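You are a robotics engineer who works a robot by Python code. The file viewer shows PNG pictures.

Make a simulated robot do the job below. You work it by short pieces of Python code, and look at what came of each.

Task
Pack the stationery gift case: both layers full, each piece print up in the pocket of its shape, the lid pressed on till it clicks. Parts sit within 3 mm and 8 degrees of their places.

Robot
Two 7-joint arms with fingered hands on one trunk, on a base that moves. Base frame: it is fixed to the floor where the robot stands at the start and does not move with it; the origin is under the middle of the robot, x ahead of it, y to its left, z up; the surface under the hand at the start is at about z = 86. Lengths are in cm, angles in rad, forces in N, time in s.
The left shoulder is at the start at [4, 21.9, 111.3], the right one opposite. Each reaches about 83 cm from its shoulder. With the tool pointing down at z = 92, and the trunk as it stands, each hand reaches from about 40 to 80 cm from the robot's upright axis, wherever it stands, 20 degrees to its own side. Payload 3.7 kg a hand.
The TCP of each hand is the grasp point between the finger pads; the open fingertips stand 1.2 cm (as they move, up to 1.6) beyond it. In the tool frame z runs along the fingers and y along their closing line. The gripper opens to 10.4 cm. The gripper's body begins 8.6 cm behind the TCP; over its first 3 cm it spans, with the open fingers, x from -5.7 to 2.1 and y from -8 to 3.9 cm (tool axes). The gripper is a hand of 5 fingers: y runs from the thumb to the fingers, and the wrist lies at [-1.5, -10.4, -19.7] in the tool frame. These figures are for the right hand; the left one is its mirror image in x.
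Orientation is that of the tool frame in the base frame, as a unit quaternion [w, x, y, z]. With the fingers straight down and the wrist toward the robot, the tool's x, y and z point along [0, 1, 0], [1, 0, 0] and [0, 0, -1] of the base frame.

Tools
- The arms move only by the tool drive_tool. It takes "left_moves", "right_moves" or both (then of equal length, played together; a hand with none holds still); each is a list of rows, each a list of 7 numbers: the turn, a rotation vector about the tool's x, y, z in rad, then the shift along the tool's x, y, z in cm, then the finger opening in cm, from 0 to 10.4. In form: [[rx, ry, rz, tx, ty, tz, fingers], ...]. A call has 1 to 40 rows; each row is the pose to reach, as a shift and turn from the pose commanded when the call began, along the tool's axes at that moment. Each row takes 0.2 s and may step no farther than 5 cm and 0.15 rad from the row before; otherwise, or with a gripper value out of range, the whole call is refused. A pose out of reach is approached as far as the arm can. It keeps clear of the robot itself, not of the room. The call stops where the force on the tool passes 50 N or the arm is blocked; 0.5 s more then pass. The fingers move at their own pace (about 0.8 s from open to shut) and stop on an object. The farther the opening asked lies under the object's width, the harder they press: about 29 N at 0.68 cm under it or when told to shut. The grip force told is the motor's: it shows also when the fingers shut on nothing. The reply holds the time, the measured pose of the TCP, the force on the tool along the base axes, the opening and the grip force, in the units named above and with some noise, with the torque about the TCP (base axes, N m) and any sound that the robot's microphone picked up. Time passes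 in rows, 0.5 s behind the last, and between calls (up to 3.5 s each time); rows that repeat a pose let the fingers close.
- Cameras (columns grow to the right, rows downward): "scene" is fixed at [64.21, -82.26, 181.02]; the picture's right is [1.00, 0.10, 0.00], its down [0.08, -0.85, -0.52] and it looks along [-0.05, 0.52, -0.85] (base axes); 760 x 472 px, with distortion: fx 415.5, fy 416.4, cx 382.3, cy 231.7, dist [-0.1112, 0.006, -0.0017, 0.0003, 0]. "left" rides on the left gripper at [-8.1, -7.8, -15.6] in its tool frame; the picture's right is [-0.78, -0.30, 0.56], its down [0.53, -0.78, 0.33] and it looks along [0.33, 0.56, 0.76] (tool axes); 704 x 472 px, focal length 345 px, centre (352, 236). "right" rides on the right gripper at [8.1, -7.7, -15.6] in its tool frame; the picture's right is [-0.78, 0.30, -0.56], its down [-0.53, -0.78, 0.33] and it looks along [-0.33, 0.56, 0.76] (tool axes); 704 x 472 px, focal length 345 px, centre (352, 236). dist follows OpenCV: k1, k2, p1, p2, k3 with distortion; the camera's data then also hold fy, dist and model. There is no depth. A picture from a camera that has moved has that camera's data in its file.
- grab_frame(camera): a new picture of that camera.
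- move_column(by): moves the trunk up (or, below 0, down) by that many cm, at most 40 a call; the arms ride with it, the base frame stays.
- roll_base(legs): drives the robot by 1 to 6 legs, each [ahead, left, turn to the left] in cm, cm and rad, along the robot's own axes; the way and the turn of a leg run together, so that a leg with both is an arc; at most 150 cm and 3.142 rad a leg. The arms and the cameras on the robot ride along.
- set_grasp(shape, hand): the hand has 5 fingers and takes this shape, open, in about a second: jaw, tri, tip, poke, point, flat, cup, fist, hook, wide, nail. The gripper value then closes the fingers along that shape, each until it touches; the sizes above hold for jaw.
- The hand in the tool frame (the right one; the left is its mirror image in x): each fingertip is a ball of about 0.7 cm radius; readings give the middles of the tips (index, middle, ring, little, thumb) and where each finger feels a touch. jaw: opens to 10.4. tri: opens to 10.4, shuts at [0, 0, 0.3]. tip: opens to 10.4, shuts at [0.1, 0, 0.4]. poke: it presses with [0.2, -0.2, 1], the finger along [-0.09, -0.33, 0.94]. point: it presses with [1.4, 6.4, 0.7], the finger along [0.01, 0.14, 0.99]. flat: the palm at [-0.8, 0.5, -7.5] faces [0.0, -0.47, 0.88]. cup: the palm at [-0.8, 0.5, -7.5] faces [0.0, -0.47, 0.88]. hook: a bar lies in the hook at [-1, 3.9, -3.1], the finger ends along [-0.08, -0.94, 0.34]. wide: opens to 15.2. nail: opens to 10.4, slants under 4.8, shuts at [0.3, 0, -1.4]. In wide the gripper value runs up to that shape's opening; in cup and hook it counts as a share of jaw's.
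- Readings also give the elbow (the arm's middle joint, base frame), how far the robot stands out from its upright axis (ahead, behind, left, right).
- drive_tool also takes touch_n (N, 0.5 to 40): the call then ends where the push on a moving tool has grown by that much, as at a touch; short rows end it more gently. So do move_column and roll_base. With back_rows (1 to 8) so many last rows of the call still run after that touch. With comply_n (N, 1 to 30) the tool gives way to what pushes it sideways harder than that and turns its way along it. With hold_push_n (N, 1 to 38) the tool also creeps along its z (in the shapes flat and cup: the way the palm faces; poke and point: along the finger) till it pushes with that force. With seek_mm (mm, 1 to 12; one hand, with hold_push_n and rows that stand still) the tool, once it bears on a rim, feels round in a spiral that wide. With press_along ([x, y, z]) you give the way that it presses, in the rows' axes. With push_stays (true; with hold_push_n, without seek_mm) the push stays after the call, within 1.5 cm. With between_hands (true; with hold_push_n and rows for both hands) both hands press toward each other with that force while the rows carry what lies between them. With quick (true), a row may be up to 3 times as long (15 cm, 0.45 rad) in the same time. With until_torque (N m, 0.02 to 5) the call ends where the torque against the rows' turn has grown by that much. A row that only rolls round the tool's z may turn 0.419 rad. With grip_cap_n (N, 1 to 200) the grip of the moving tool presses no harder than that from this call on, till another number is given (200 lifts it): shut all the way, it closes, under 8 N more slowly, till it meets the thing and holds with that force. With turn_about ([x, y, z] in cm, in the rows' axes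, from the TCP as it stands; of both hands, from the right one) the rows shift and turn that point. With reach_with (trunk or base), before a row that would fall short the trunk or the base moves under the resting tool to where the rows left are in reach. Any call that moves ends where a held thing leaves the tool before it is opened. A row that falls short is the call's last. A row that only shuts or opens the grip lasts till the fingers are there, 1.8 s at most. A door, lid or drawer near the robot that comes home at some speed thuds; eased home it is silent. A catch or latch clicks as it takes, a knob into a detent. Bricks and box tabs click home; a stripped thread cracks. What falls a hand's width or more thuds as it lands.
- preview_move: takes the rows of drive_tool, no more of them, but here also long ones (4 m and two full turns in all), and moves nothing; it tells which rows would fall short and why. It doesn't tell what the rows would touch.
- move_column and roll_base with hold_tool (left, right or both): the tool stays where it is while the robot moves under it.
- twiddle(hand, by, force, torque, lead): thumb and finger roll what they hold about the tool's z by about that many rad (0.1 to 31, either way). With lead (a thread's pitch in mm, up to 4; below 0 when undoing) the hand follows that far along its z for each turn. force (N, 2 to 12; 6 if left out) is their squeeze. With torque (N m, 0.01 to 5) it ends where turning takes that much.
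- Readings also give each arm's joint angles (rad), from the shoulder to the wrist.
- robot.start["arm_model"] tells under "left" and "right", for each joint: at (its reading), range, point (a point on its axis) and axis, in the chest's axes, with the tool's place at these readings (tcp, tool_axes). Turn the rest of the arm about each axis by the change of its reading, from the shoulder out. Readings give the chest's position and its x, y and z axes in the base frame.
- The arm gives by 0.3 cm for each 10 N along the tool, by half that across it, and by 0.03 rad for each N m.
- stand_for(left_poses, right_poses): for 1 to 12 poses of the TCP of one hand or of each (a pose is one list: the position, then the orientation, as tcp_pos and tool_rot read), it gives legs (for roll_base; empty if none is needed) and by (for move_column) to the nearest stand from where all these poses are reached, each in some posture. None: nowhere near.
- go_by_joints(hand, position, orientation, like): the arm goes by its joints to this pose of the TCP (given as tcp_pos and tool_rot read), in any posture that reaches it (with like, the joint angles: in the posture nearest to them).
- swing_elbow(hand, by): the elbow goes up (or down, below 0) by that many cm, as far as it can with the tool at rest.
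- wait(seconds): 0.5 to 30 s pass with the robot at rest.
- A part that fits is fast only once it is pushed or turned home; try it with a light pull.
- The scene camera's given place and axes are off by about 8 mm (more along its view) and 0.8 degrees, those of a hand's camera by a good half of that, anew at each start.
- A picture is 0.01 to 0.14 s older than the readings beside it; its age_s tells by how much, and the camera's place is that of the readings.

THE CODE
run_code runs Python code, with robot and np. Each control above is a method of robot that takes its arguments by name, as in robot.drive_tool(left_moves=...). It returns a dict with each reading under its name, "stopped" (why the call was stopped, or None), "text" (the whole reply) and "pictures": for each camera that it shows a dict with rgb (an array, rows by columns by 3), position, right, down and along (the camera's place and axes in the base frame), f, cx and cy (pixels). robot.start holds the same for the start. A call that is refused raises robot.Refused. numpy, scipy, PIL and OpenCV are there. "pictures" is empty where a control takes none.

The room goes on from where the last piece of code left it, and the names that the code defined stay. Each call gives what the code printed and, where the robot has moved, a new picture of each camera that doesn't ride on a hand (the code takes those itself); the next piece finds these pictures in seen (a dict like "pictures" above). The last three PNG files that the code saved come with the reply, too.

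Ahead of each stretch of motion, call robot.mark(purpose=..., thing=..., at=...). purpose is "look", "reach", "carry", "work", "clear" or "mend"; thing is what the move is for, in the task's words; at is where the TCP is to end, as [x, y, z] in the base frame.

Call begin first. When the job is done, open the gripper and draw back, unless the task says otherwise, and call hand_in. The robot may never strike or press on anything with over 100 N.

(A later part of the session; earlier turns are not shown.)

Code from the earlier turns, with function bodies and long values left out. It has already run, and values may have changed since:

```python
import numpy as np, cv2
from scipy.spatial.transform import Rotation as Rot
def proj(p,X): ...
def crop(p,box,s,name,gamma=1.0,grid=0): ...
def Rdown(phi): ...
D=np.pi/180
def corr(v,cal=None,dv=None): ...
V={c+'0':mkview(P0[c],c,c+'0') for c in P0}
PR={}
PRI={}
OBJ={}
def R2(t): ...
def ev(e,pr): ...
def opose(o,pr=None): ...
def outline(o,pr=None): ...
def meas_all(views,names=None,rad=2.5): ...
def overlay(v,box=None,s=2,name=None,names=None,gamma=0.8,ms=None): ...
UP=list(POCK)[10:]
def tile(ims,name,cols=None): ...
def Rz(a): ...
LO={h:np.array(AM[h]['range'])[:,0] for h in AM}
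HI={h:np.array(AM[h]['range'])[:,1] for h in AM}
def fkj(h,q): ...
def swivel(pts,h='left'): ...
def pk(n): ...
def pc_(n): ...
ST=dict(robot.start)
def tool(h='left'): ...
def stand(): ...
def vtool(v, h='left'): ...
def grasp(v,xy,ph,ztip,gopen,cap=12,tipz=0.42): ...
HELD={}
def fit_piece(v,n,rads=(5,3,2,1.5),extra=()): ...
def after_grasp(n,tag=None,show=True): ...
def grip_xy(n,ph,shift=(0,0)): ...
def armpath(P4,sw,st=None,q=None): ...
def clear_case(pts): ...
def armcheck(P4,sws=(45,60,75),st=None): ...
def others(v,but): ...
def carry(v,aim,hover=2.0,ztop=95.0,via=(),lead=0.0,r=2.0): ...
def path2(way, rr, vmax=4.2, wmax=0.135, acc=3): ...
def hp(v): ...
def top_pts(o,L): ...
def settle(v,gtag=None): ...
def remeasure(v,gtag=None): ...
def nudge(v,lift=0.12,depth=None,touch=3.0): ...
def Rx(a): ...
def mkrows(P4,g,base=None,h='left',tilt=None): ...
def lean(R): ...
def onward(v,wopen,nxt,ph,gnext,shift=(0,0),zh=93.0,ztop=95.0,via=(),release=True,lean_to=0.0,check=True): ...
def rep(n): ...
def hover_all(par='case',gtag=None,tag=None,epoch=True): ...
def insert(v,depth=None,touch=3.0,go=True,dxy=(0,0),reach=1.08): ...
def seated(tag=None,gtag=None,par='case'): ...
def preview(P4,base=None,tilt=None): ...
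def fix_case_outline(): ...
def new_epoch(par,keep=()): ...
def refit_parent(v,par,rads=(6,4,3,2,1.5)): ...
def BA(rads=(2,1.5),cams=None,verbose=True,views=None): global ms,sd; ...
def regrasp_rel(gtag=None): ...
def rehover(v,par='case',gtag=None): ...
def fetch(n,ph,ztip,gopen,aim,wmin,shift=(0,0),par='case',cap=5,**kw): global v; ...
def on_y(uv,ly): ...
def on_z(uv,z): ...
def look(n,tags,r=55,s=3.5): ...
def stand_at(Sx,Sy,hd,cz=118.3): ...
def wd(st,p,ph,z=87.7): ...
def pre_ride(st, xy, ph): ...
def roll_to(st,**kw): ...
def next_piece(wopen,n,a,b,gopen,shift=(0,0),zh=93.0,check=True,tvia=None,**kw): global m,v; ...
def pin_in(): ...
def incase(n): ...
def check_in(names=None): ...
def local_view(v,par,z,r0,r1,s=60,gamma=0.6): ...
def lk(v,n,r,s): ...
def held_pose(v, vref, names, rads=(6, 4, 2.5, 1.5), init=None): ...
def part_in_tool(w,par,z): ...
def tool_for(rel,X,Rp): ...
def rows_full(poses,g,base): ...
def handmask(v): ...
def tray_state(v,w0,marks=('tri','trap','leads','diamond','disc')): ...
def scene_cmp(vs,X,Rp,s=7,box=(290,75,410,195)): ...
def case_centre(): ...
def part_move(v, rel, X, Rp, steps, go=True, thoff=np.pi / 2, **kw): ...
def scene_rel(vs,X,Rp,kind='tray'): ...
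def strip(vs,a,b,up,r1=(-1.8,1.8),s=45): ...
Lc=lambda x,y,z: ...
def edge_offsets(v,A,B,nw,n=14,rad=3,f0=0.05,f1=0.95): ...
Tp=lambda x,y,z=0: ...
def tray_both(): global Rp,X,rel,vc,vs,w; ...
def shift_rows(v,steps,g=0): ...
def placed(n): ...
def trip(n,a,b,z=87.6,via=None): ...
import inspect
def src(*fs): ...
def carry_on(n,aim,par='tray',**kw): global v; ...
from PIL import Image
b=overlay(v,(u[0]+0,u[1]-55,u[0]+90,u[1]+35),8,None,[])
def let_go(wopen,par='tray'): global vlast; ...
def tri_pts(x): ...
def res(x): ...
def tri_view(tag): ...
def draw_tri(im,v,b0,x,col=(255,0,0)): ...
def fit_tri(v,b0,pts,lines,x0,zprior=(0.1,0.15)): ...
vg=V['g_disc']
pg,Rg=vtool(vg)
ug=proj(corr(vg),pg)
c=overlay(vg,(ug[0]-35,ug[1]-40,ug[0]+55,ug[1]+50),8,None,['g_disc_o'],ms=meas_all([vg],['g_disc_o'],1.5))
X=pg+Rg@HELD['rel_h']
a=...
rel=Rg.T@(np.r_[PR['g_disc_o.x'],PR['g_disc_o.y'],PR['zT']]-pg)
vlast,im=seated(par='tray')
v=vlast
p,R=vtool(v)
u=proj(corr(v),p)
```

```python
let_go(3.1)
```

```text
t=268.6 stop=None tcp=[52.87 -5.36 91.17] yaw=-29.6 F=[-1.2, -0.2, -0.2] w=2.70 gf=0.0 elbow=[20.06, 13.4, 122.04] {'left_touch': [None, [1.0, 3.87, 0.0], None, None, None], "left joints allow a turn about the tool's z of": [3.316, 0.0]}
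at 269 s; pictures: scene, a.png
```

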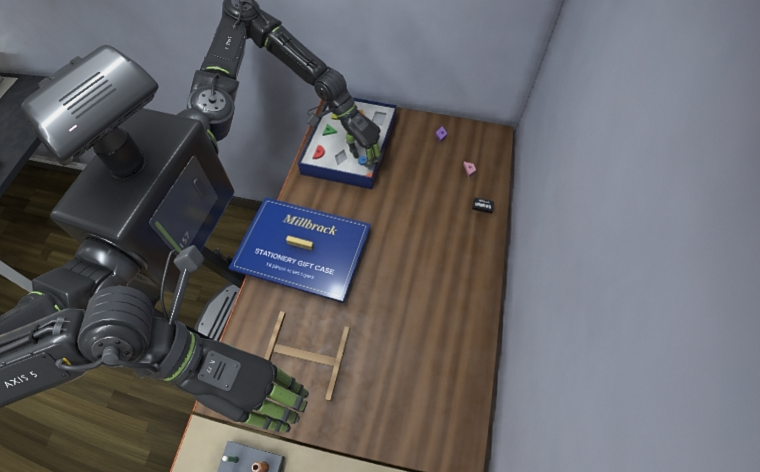

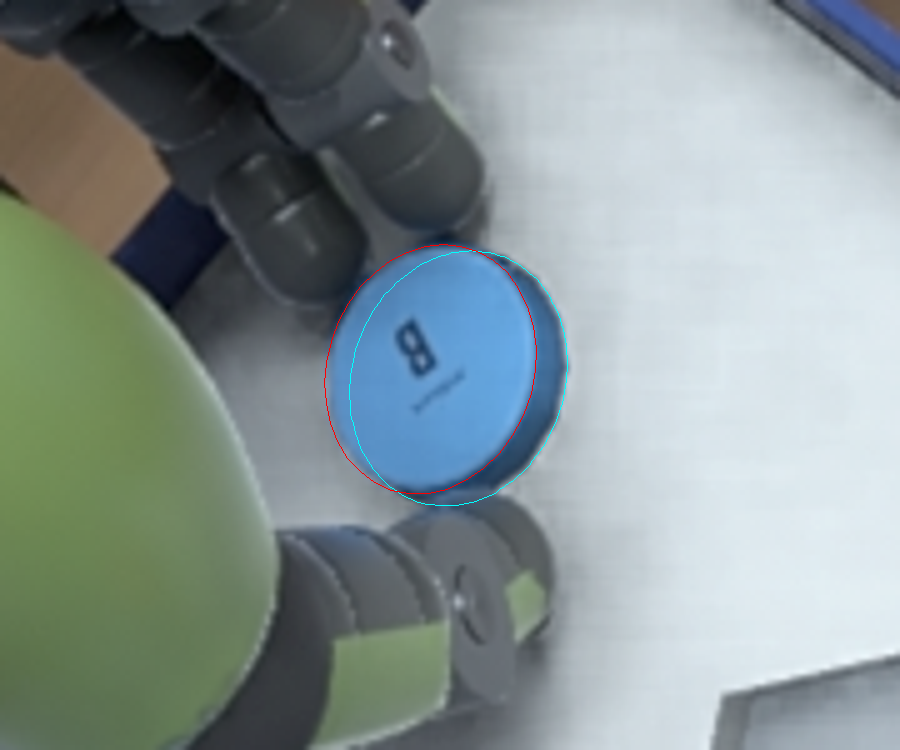

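```python
ims=[]
ch,_=opose(OBJ['p_half'])
for t in ('h_triup','g_triup4','c_high','c_disc'):
    w=V[t]; k=[q for q in w['objs'] if q.split('@')[0]=='in_half']
    ut=proj(corr(w),np.r_[ch,90.5]); print(t,ut,k)
    if 40<ut[0]<680 and 30<ut[1]<450: ims.append(overlay(w,(ut[0]-70,ut[1]-55,ut[0]+70,ut[1]+55),5,None,k))
tile(ims,'a.png',2); print(PR['half.h'],PR['in_half.x']-PR['p_half.x'],PR['in_half.y']-PR['p_half.y'])
```

```text
h_triup [528.45698287 246.18131857] ['in_half@18']
g_triup4 [518.38871643 221.57432531] ['in_half@18']
c_high [701.96322886 111.30242326] ['in_half@18']
c_disc [586.43888866 557.71726261] ['in_half']
1.240756191876538 0.0006052629451325231 0.08000000000000007
at 269 s; pictures: a.png
```

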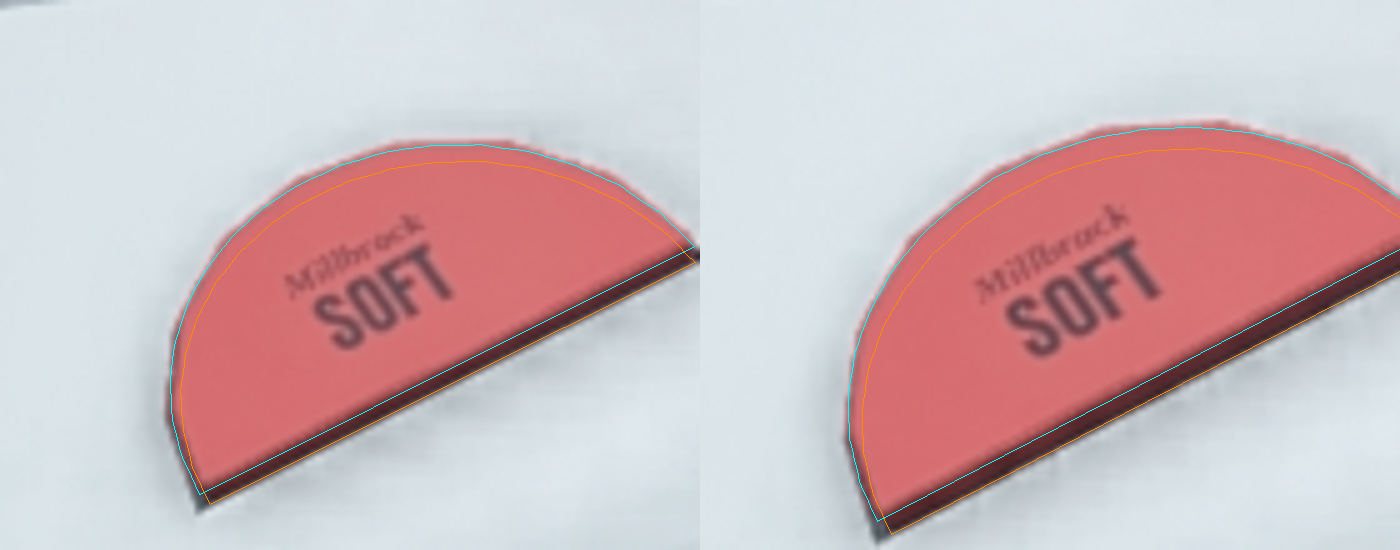

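```python
print(OBJ['case']); print(OBJ['tray']['s'],[ev(q,PR) for q in OBJ['tray']['s']])
tx=np.array([PR['tray.x'],PR['tray.y']]); tt=PR['tray.th']-90*D; Rt2=np.array([[np.cos(tt),np.sin(tt)],[-np.sin(tt),np.cos(tt)]])
for n in UP:
    P,_,_=outline(OBJ['p_'+n]); L=(P-tx)@Rt2.T; print(n,(Rt2@(pk(n)-tx)).round(2),'x',L[:,0].min().round(2),L[:,0].max().round(2),'y',L[:,1].min().round(2),L[:,1].max().round(2))
Ph,_,_=outline(OBJ['thandle']); print(((Ph-tx)@Rt2.T).round(2))
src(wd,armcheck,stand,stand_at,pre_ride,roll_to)
```

```text
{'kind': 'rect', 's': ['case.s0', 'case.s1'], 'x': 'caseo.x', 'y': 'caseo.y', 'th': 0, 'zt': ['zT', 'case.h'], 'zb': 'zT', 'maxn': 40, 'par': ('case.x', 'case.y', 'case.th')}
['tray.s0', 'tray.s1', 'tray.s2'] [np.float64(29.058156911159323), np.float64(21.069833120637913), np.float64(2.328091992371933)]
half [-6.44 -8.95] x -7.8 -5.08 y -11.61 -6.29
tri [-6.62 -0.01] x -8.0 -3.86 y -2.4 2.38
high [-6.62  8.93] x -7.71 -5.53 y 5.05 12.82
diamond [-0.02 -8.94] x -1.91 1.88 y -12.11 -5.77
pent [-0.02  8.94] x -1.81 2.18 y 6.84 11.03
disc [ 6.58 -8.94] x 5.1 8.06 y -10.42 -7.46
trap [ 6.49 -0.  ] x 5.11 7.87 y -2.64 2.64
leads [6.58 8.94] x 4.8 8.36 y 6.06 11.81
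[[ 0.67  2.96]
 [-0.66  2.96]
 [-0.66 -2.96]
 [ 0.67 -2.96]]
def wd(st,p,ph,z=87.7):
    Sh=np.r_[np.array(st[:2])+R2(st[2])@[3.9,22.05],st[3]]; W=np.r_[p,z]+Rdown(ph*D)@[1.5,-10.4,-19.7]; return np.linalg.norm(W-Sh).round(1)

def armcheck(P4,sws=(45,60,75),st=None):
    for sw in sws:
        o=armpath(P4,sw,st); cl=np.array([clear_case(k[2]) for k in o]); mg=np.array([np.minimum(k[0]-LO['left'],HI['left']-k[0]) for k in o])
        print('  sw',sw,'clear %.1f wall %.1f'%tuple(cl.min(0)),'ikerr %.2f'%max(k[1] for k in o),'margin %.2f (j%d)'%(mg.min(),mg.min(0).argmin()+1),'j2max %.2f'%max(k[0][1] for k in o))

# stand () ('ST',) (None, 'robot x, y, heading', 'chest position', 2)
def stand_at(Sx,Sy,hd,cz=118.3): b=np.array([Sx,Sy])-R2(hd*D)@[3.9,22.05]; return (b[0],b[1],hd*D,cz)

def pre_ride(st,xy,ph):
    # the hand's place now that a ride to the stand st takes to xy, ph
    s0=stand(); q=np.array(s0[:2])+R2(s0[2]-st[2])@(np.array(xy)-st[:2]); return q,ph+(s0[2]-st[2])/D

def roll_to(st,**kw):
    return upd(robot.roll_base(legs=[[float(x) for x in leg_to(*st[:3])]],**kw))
at 269 s; pictures: none, as the robot has not moved
```

```python
next_piece(2.7,'leads',-9.1,80.6,6.8,zh=92.0,ztop=95.0,release=False)
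```

```text
preview: every row is in reach
t=272.3 stop=None tcp=[ 87.43 -14.94  91.72] yaw=-9.2 F=[-0.5, 0.6, -0.2] w=6.83 gf=0.0 elbow=[48.71, -3.76, 112.61] {"left joints allow a turn about the tool's z of": [0.524, -1.222]}
[1.326, 0.73, -1.281, 0.888, 1.216, -0.927, 0.225]
over leads : tool [ 87.26 -14.87  91.58] dv [ 0.03 -0.02  0.01] piece [ 87.31 -14.95] -8.9 change [-0.02 -0.01] 0.2 rms 0.42 n=105 swivel 79
at 272 s; pictures: scene, a.png
```

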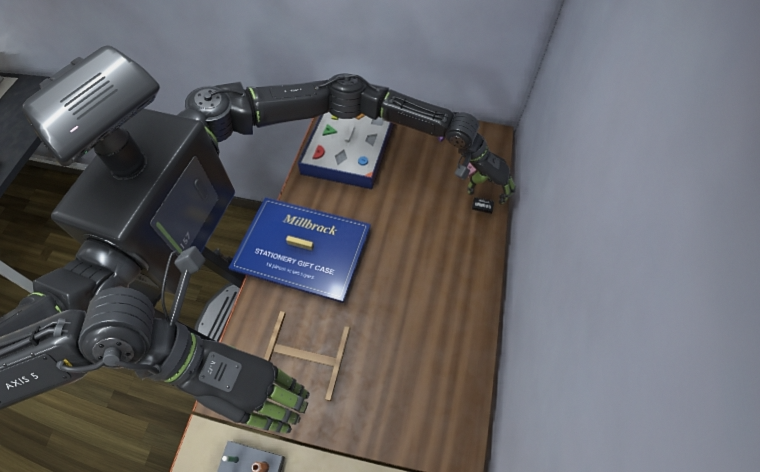

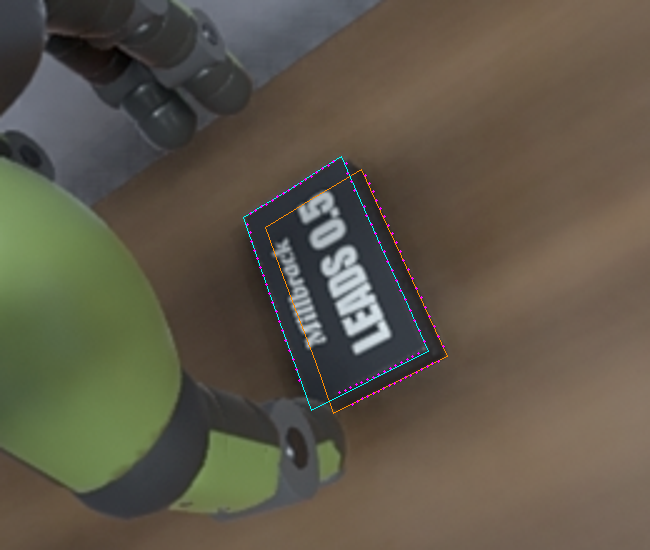

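```python
v=V['h_leads']; u=proj(corr(v),np.r_[pc_('leads'),87.0])
print({k:round(float(PR[k]),3) for k in PR if k.startswith('leads.')},OBJ['p_leads']['s'],PR['up.c'])
a=overlay(v,(u[0]-55,u[1]-62,u[0]+55,u[1]+62),7,None,['leads'],gamma=0.45)
b=crop(v,(u[0]-55,u[1]-62,u[0]+55,u[1]+62),7,gamma=0.45) if 'gamma' in inspect.signature(crop).parameters else None
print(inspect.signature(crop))
tile([a,b] if b else [a],'a.png')
```

```text
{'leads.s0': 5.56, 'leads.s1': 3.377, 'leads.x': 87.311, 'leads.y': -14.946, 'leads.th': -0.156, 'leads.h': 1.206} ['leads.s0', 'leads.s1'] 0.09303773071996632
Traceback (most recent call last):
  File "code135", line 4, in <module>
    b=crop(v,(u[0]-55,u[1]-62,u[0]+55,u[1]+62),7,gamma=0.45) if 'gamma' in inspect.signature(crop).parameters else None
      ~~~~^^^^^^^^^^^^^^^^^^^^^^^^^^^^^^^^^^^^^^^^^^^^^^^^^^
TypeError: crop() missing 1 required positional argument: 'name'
at 272 s; pictures: none, as the robot has not moved
```

```python
def raw(v,box,s,gamma=0.5):
    x0,y0,x1,y1=[int(q) for q in box]; A=(255*(v['rgb']/255.)**gamma).astype(np.uint8)
    return Image.fromarray(A).crop((x0,y0,x1,y1)).resize(((x1-x0)*s,(y1-y0)*s),Image.BICUBIC)
b=raw(v,(u[0]-55,u[1]-62,u[0]+55,u[1]+62),7,0.45); tile([a,b],'a.png')
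```

```text
at 272 s; pictures: a.png
```

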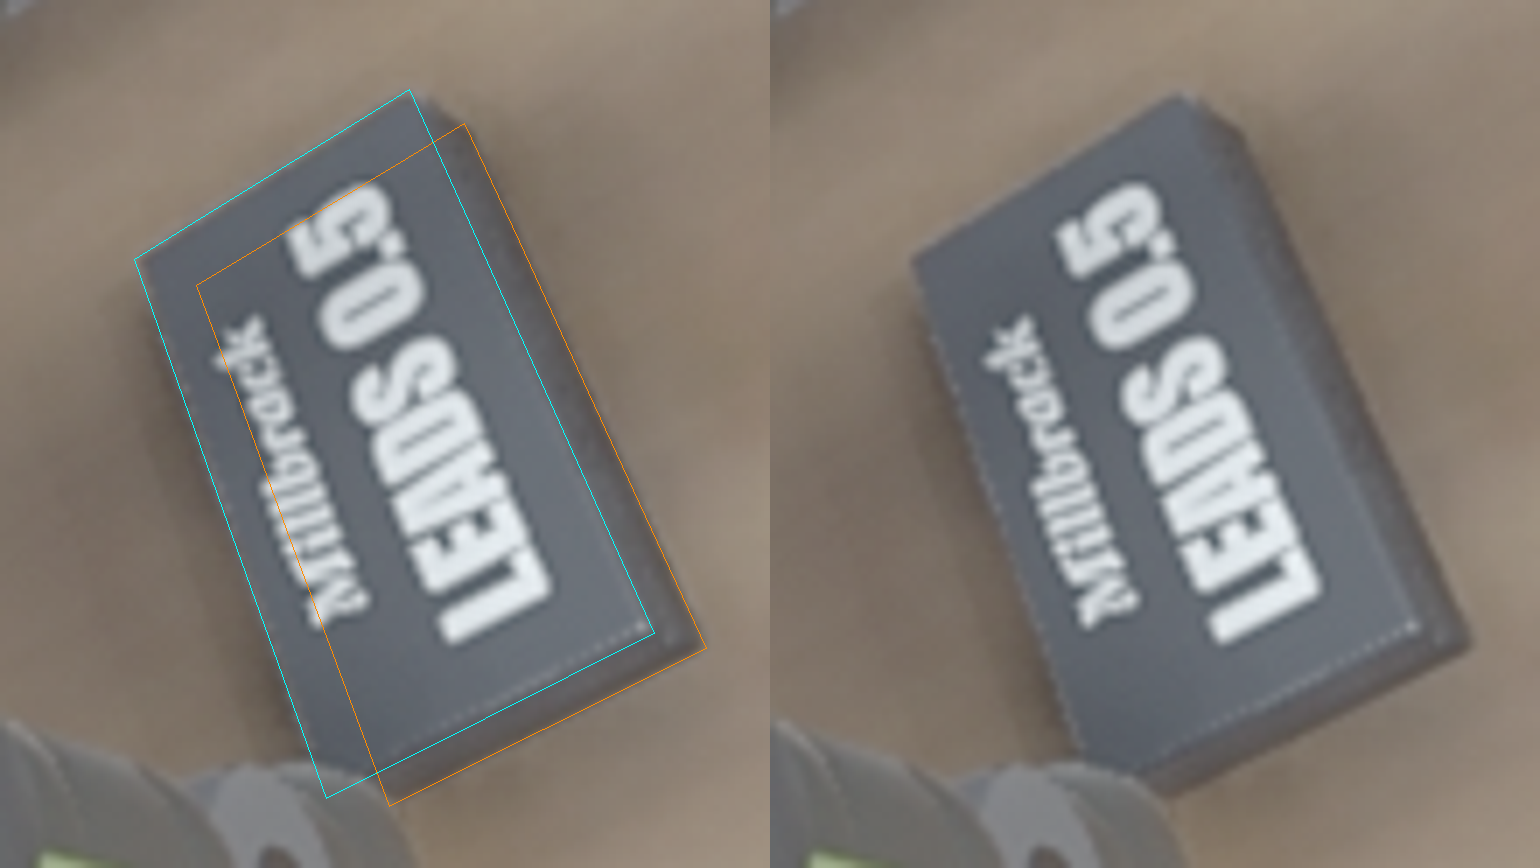

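```python
n='leads'; ph=PR['leads.th']
grasp(V['h_'+n],grip_xy(n,ph,(0.08,0)),ph,0.95,6.8,cap=5,tipz=0.36)
HELD.clear(); im=after_grasp(n)
vg=V['g_leads']; u=proj(corr(vg),np.r_[opose(OBJ['g_leads_o'])[0],87.0])
overlay(vg,(u[0]-75,u[1]-80,u[0]+75,u[1]+80),5,'a.png',['g_leads_o'],gamma=0.45,ms=meas_all([vg],['g_leads_o'],1.5))
```

```text
t=274.9 stop=None tcp=[ 87.34 -15.03  87.66] yaw=-9.2 F=[-0.4, 0.6, -0.8] w=5.20 gf=5.0 elbow=[48.73, -4.52, 110.73] {'left_mean force': [-0.02, -0.1, 0.2], 'left_touch': [[-0.87, 2.68, 0.36], [0.85, 2.61, 0.43], None, None, [-0.02, -2.87, 0.35]], "left joints allow a turn about the tool's z of": [0.524, -1.222]}
aim [ 87.39 -14.96  87.62  -0.16] tips [-0.88, 3.16, 0.33] [0.06, -3.5, 0.36]
grasp: tool [ 87.28 -14.94  87.57] moved [-0.12  0.06] turned 0.4 rel [ 0.03 -0.09  1.26] dth 0.7 rms 0.53 n=83
at 275 s; pictures: scene, a.png
```

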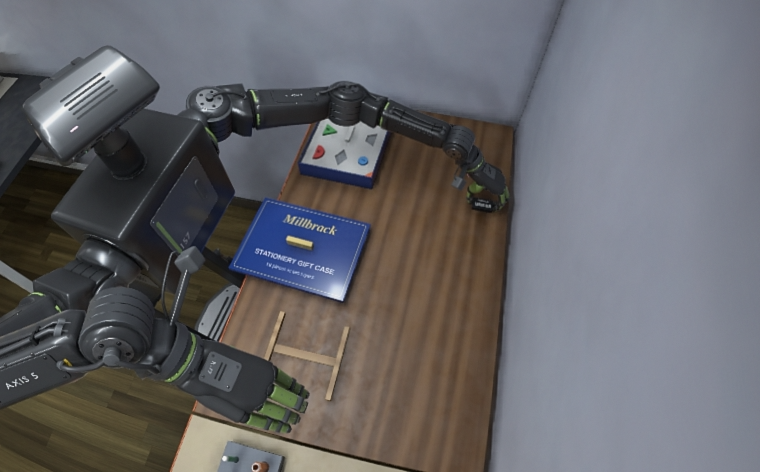

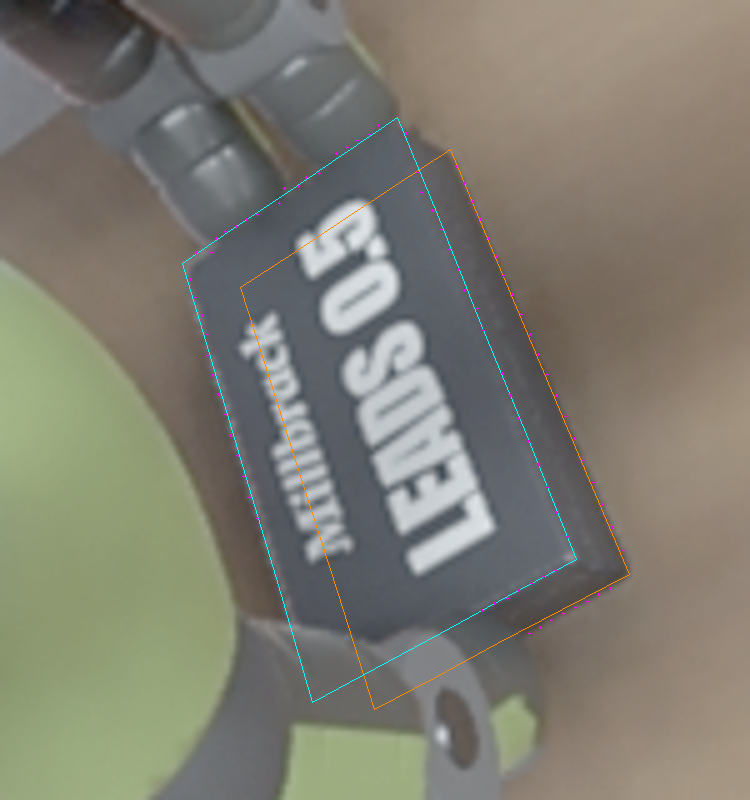

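```python
P4,base=carry(V['g_leads'],80.6,hover=1.3,ztop=94.5,lead=2.0); print(P4[::3].round(2)); ok=preview(P4,base); armcheck(P4)
if ok: carry_on('leads',80.6,ztop=94.5,lead=2.0)
```

```text
[[ 87.28 -14.94  88.31  -0.16]
 [ 85.39 -13.29  93.62  -0.06]
 [ 77.66  -6.54  93.87   0.34]
 [ 69.93   0.21  94.11   0.74]
 [ 62.19   6.97  94.35   1.14]
 [ 56.37  12.05  93.34   1.39]]
preview: every row is in reach
  sw 45 clear 8.3 wall 22.4 ikerr 0.73 margin 0.00 (j6) j2max 0.91
  sw 60 clear 13.2 wall 19.5 ikerr 0.00 margin 0.03 (j6) j2max 1.10
  sw 75 clear 17.8 wall 17.2 ikerr 0.00 margin 0.16 (j6) j2max 1.30
t=279.5 stop=None tcp=[55.89 12.25 92.78] yaw=80.2 F=[0.2, -0.1, -0.9] w=5.17 gf=5.1 elbow=[26.16, 13.2, 119.22] {'left_touch': [[-0.92, 2.72, 0.37], [0.81, 2.75, 0.42], None, None, [0.03, -2.93, 0.29]], "left joints allow a turn about the tool's z of": [1.222, -1.396]}
[1.138, 1.693, -1.358, 1.943, 0.929, -1.562, 1.939]
tray moved [-0.03  0.03 -0.03] dv [-0.001  0.     0.001  0.023  0.067  0.046]
   joint: slip [-0.06 -0.04  0.01] yaw -0.0 tilt [ 0.2 -1.7] edge rms 0.57 sd deg [0.1 0.1 0.1]
   pocket edge n=34 mean 0.11 rms 0.44
   tool [55.77 12.31 92.75] off pocket [-0.05 -0.23] 0.4 deg depth -1.22
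at 279 s; pictures: scene, a.png
```

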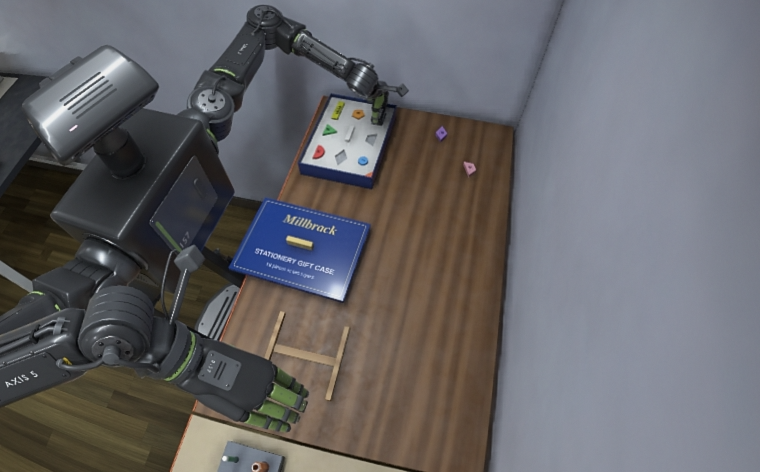

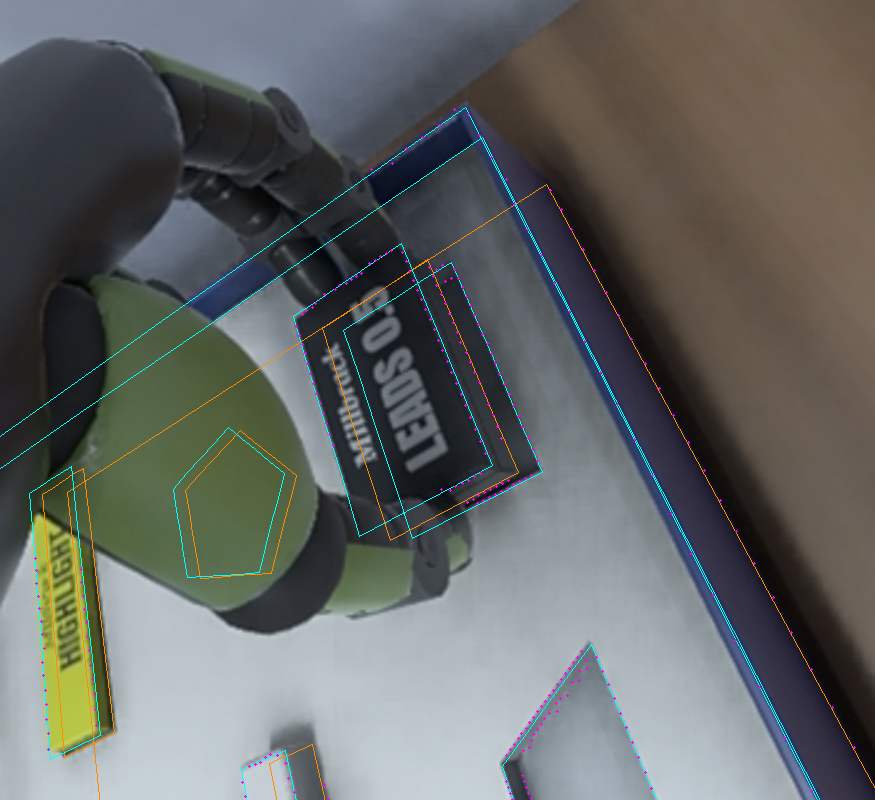

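```python
v=V['c_leads']; p,R=vtool(v); u=proj(corr(v),p); box=(u[0]-45,u[1]-65,u[0]+80,u[1]+75)
tile([overlay(v,box,6,None,['c_leads_o','p_leads'],gamma=0.4),raw(v,box,6,0.4)],'a.png')
```

```text
at 279 s; pictures: a.png
```

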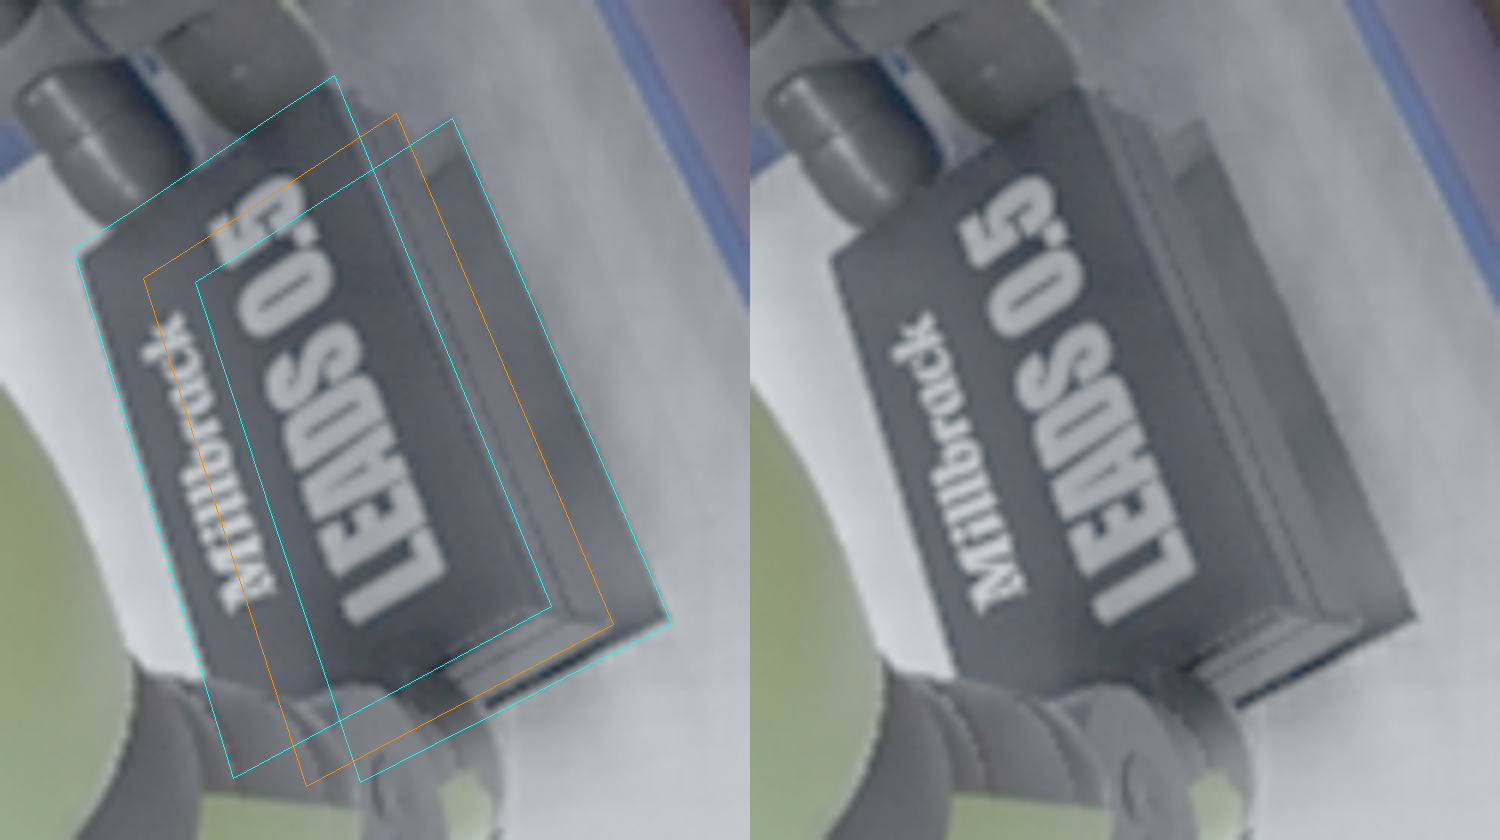

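```python
r=insert(V['c_leads'],reach=1.0,touch=2.5)
vlast,im=seated(par='tray')
v=vlast; p,R=vtool(v); u=proj(corr(v),p); box=(u[0]-45,u[1]-65,u[0]+80,u[1]+75)
tile([overlay(v,box,6,None,['p_leads'],gamma=0.4),raw(v,box,6,0.4)],'a.png')
```

```text
insert: corr [0.05 0.23] -0.4 deg depth 0.26 aim [55.82 12.54 91.26]
t=280.9 stop=None tcp=[55.9  12.43 91.25] yaw=79.7 F=[0.0, 0.8, 0.4] w=5.17 gf=5.7 elbow=[26.39, 13.04, 119.09] {'left_touch': [[-0.91, 2.73, 0.37], [0.82, 2.69, 0.42], None, None, [0.01, -2.91, 0.38]], "left joints allow a turn about the tool's z of": [1.222, -1.396]}
   joint: slip [0.01 0.   0.01] yaw 0.2 tilt [-0.  -1.5] edge rms 0.42 sd deg [0.1 0.1 0.1]
seated: tool [55.79 12.46 91.2 ] dv [ 0.01 -0.01  0.04] depth 0.32 off pocket [-0.04 -0.07] 0.2 deg
at 281 s; pictures: scene, a.png
```

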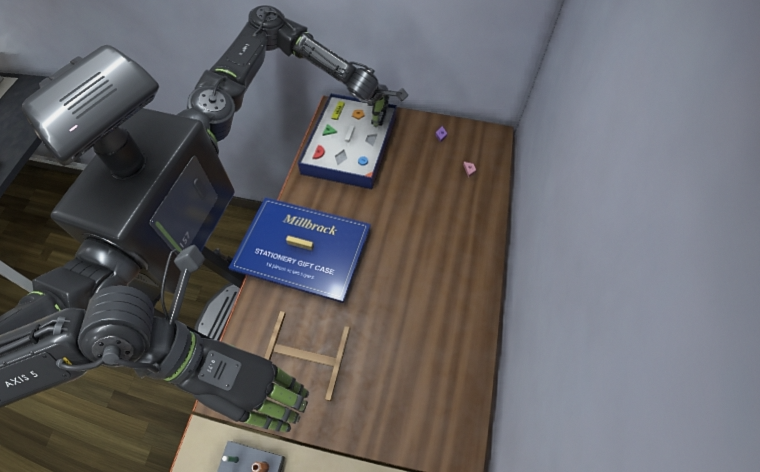

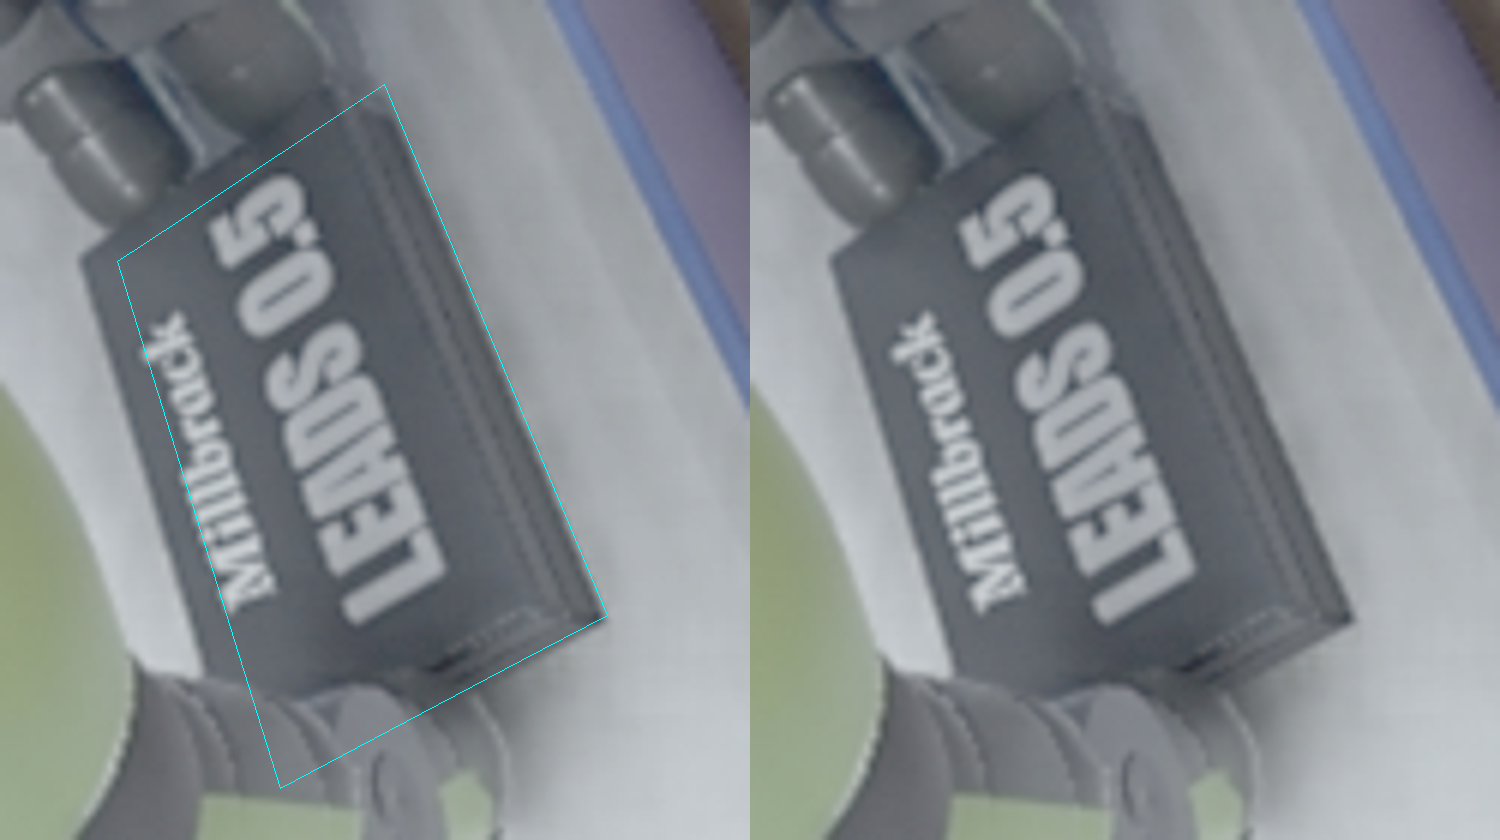

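```python
let_go(5.9)
```

```text
t=281.6 stop=None tcp=[55.89 12.44 91.25] yaw=79.7 F=[-0.2, 1.0, 0.8] w=5.66 gf=0.2 elbow=[26.39, 13.04, 119.09] {"left joints allow a turn about the tool's z of": [1.222, -1.396]}
at 282 s; pictures: scene, a.png
```

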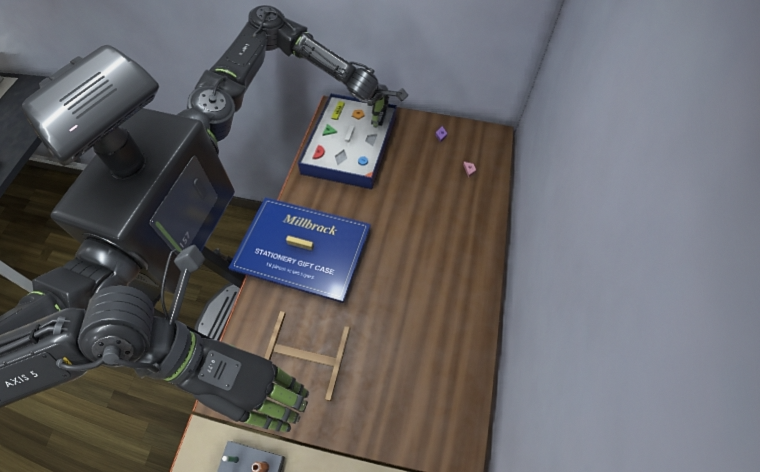

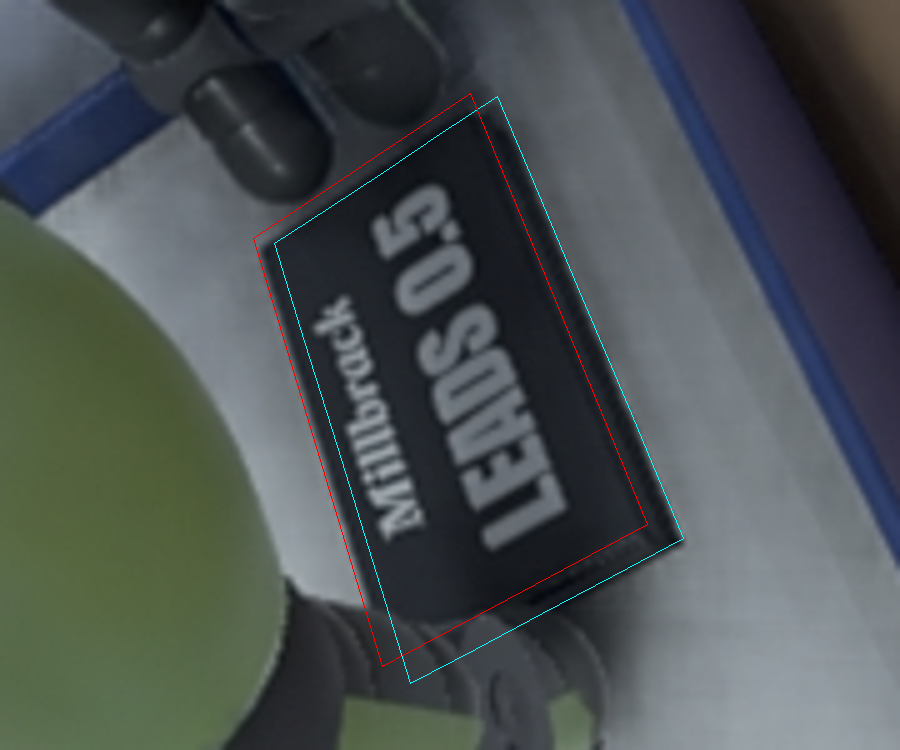

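```python
P4,g,base,tl=onward(vlast,5.9,'trap',17.4,3.9,zh=92.0,ztop=95.0,release=False)
for b in (-189.4,170.6):
    T=trip('trap',17.4,b); print(b,len(T)); preview(np.vstack([P4[::2],P4[-1],[*P4[-1,:2],87.6,17.4*D],T]),base); armcheck(T,sws=(30,45,60,75,90))
print(OBJ['trap'],[PR[k] for k in OBJ['trap']['s']]); P,_,_=outline(OBJ['trap']); print(((P-pc_('trap'))@R2(PR['trap.th'])).round(2)); P,_,_=outline(OBJ['p_trap']); print(((P-tx)@Rt2.T).round(2))
```

```text
-189.4 17
preview: left hand would fall short: row 19, 20, 21, 22, 23, 24, 25, 26 (row 19: joint 3, 7 at its end (1 is at the shoulder); short by 0.7 cm and 1.379 rad; another posture of the arm reaches the last pose; with reach_with the robot looks for a place from which the rows are in reach)
  sw 30 clear 10.1 wall 12.2 ikerr 10.25 margin 0.00 (j6) j2max 1.36
  sw 45 clear 12.2 wall 12.2 ikerr 8.01 margin 0.00 (j6) j2max 1.39
  sw 60 clear 14.8 wall 12.2 ikerr 5.78 margin 0.00 (j6) j2max 1.39
  sw 75 clear 17.2 wall 12.2 ikerr 3.59 margin 0.00 (j6) j2max 1.38
  sw 90 clear 18.7 wall 12.2 ikerr 1.48 margin 0.00 (j6) j2max 1.34
170.6 13
preview: left hand would fall short: row 20, 21, 22 (row 20: joint 3, 7 at its end (1 is at the shoulder); short by 0.7 cm and 0.052 rad; another posture of the arm reaches the last pose; with reach_with the robot looks for a place from which the rows are in reach)
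  sw 30 clear 4.5 wall 26.7 ikerr 12.90 margin 0.00 (j6) j2max 0.63
  sw 45 clear 11.2 wall 17.3 ikerr 9.96 margin 0.00 (j6) j2max 1.41
  sw 60 clear 14.8 wall 17.6 ikerr 8.16 margin 0.00 (j6) j2max 1.39
  sw 75 clear 17.2 wall 18.1 ikerr 6.70 margin 0.00 (j7) j2max 1.34
  sw 90 clear 18.7 wall 18.7 ikerr 5.61 margin 0.00 (j7) j2max 1.28
{'kind': 'trap', 's': ['trap.s0', 'trap.s1', 'trap.s2'], 'x': 'trap.x', 'y': 'trap.y', 'th': 'trap.th', 'zt': ['zT', 'trap.h'], 'zb': 'zT'} [np.float64(4.9781272410918405), np.float64(2.4011051798548295), np.float64(2.579672535776031)]
[[-1.29 -2.49]
 [ 1.29 -1.2 ]
 [ 1.29  1.2 ]
 [-1.29  2.49]]
[[ 7.84  2.66]
 [ 5.07  1.28]
 [ 5.07 -1.24]
 [ 7.84 -2.62]]
at 282 s; pictures: scene
```

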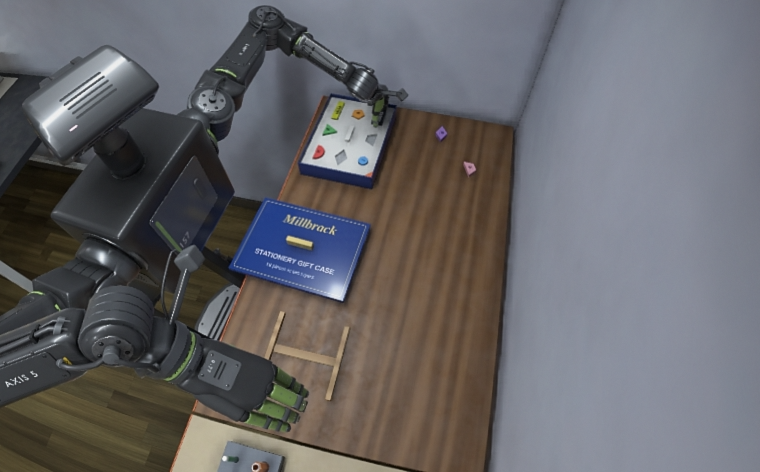

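```python
print(LO['left'],HI['left'],stand()); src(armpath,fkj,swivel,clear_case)
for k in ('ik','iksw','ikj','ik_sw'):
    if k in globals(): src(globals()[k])
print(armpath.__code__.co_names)
```

```text
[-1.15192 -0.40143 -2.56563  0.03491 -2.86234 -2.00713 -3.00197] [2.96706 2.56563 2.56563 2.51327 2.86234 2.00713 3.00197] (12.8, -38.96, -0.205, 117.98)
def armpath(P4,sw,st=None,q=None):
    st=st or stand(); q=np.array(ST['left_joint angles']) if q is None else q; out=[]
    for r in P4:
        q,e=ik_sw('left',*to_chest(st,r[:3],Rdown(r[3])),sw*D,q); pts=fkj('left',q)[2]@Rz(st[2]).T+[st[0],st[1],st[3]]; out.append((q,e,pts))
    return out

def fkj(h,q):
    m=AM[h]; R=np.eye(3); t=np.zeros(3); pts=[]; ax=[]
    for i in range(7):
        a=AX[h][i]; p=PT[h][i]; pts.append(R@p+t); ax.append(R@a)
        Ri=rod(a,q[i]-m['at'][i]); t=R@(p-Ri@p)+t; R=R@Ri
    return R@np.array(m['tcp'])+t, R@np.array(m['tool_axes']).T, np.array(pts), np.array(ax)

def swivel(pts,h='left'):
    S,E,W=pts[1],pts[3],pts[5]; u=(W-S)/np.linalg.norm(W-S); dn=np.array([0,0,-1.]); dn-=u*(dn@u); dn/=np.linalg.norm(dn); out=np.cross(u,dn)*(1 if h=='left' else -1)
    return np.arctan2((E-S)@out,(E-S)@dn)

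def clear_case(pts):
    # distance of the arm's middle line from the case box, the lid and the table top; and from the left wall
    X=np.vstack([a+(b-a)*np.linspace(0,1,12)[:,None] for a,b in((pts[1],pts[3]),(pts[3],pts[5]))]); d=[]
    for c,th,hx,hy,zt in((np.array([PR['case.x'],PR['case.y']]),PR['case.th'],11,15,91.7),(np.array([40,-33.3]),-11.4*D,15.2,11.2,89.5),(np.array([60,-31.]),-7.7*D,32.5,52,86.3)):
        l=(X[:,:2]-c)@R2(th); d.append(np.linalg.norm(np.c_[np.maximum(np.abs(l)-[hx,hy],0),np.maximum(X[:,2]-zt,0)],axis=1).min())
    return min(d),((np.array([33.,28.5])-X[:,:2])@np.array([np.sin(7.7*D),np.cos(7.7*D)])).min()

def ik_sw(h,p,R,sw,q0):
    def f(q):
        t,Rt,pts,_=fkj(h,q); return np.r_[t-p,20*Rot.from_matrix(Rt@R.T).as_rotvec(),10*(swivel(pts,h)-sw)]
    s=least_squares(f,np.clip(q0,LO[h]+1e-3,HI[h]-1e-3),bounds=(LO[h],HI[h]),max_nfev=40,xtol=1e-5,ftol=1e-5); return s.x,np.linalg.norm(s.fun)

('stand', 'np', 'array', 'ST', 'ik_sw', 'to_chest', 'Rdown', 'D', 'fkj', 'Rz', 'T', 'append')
at 282 s; pictures: none, as the robot has not moved
```

```python
q0=np.array(ST['left_joint angles']); st=stand()
for b in (-189.4,170.6):
    T=path2([[*pc_('trap'),87.6,17.4*D],[*pc_('trap'),94,17.4*D],[*pk('trap'),95,b*D],[*pk('trap'),91.3,b*D]],[2,2])
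    print('to',b)
    for sw in (60,75,90,105,120,135):
        o=armpath(T,sw,q=np.array([1.326,0.73,-1.281,0.888,1.216,-0.927,0.225])); print(' sw',sw,'end',o[-1][0].round(2),'err %.2f max %.2f'%(o[-1][1],max(k[1] for k in o)),'elbow',o[-1][2][3].round(0))
```

```text
to -189.4
 sw 60 end [ 0.81  1.36 -0.89  1.6   1.57 -2.01 -2.87] err 5.47 max 5.96 elbow [ 34.  11. 113.]
 sw 75 end [ 1.1   1.36 -1.22  1.56  1.62 -2.01 -2.88] err 3.25 max 3.76 elbow [ 35.  10. 115.]
 sw 90 end [ 1.35  1.33 -1.53  1.51  1.68 -2.01 -2.89] err 1.05 max 1.60 elbow [ 36.  10. 116.]
 sw 105 end [ 1.77  1.29 -2.06  1.49  1.79 -1.91 -2.92] err 0.00 max 0.00 elbow [ 37.   9. 119.]
 sw 120 end [ 2.11  1.17 -2.57  1.48  1.95 -1.76 -2.97] err 0.23 max 0.64 elbow [ 39.   8. 123.]
 sw 135 end [ 2.05  1.11 -2.57  1.41  2.   -1.76 -3.  ] err 2.51 max 2.91 elbow [ 40.   6. 123.]
to 170.6
 sw 60 end [ 0.88  1.35 -0.95  1.4   1.54 -2.01  3.  ] err 8.04 max 8.39 elbow [ 34.  10. 113.]
 sw 75 end [ 1.23  1.33 -1.38  1.34  1.63 -2.01  3.  ] err 6.61 max 6.89 elbow [ 36.  10. 115.]
 sw 90 end [ 1.49  1.28 -1.72  1.28  1.71 -2.01  3.  ] err 5.56 max 5.72 elbow [ 38.   9. 117.]
 sw 105 end [ 1.86  1.21 -2.25  1.27  1.89 -1.9   3.  ] err 4.95 max 4.98 elbow [ 39.   8. 120.]
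 sw 120 end [ 2.03  1.12 -2.57  1.27  2.04 -1.8   3.  ] err 4.18 max 4.28 elbow [ 41.   6. 123.]
 sw 135 end [ 1.97  1.06 -2.57  1.21  2.08 -1.81  3.  ] err 4.40 max 4.66 elbow [ 42.   5. 123.]
at 282 s; pictures: none, as the robot has not moved
```

```python
def mkrows(P4,g,base=None,h='left',tilt=None):
    p0,R0=base or tool(h); g=np.broadcast_to(g,len(P4)); tl=np.broadcast_to(0 if tilt is None else tilt,len(P4)); out=[]; prev=np.zeros(3)
    for q,gi,t in zip(P4,g,tl):
        rv=Rot.from_matrix(R0.T@Rdown(q[3])@Rx(t)).as_rotvec(); nr=np.linalg.norm(rv)
        if nr>1e-6:
            alt=rv*(1-2*np.pi/nr)
            if np.linalg.norm(alt-prev)<np.linalg.norm(rv-prev): rv=alt
        prev=rv; out.append([float(x) for x in list(rv)+list(R0.T@(q[:3]-p0))+[gi]])
    return out
T=trip('trap',17.4,-189.4); A=np.vstack([P4[::2],P4[-1],[*P4[-1,:2],87.6,17.4*D],T]); print(np.round(mkrows(A,5,base),2)[::2]); preview(A,base)
```

```text
[[  0.    -0.    -0.     0.     0.    -0.69   5.  ]
 [  0.    -0.     0.28  -7.95  -2.44  -3.41   5.  ]
 [  0.    -0.     0.78 -21.82  -6.74  -1.86   5.  ]
 [  0.    -0.     1.09 -30.5   -9.43  -0.9    5.  ]
 [  0.    -0.     1.09 -30.5   -9.45   3.5    5.  ]
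 [  0.    -0.     1.09 -30.5   -9.43  -0.93   5.  ]
 [  0.    -0.01   1.57 -26.39  -9.36  -3.02   5.  ]
 [  0.    -0.01   2.11 -21.91  -9.3   -3.16   5.  ]
 [ -0.    -0.01   2.64 -17.42  -9.23  -3.3    5.  ]
 [ -0.    -0.01   3.17 -12.93  -9.17  -3.44   5.  ]
 [ -0.01  -0.01   3.7   -8.45  -9.11  -3.58   5.  ]
 [ -0.01  -0.01   4.24  -3.96  -9.05  -3.72   5.  ]
 [ -0.02  -0.01   4.7   -0.08  -9.    -2.05   5.  ]]
preview: every row is in reach
at 282 s; pictures: scene
```

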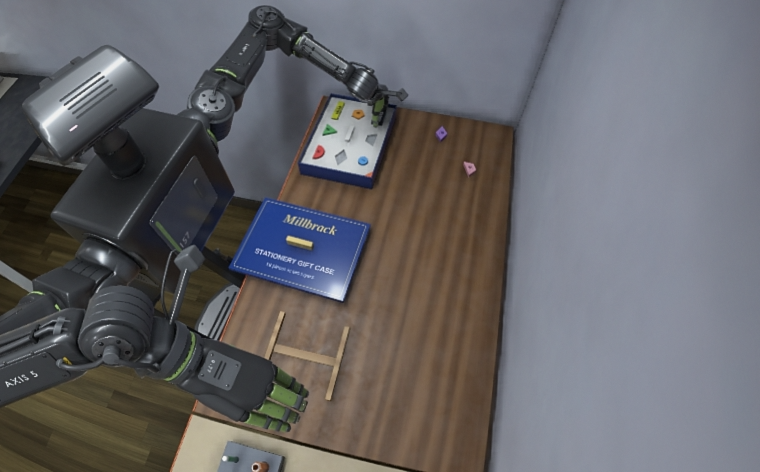

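```python
next_piece(5.9,'trap',17.4,-189.4,3.9,zh=92.0,ztop=95.0,release=False)
```

```text
preview: every row is in reach
t=284.7 stop=None tcp=[84.28 -2.49 92.35] yaw=17.4 F=[0.5, -0.5, -0.6] w=4.00 gf=0.1 elbow=[45.21, 2.42, 113.2] {"left joints allow a turn about the tool's z of": [0.873, -1.047]}
[1.3, 0.956, -1.29, 1.049, 1.011, -1.018, 0.703]
over trap : tool [84.36 -2.29 92.22] dv [ 0.01  0.07 -0.04] piece [84.12 -2.16] 17.6 change [0.02 0.07] 0.2 rms 0.07 n=43 swivel 83
at 285 s; pictures: scene, a.png
```

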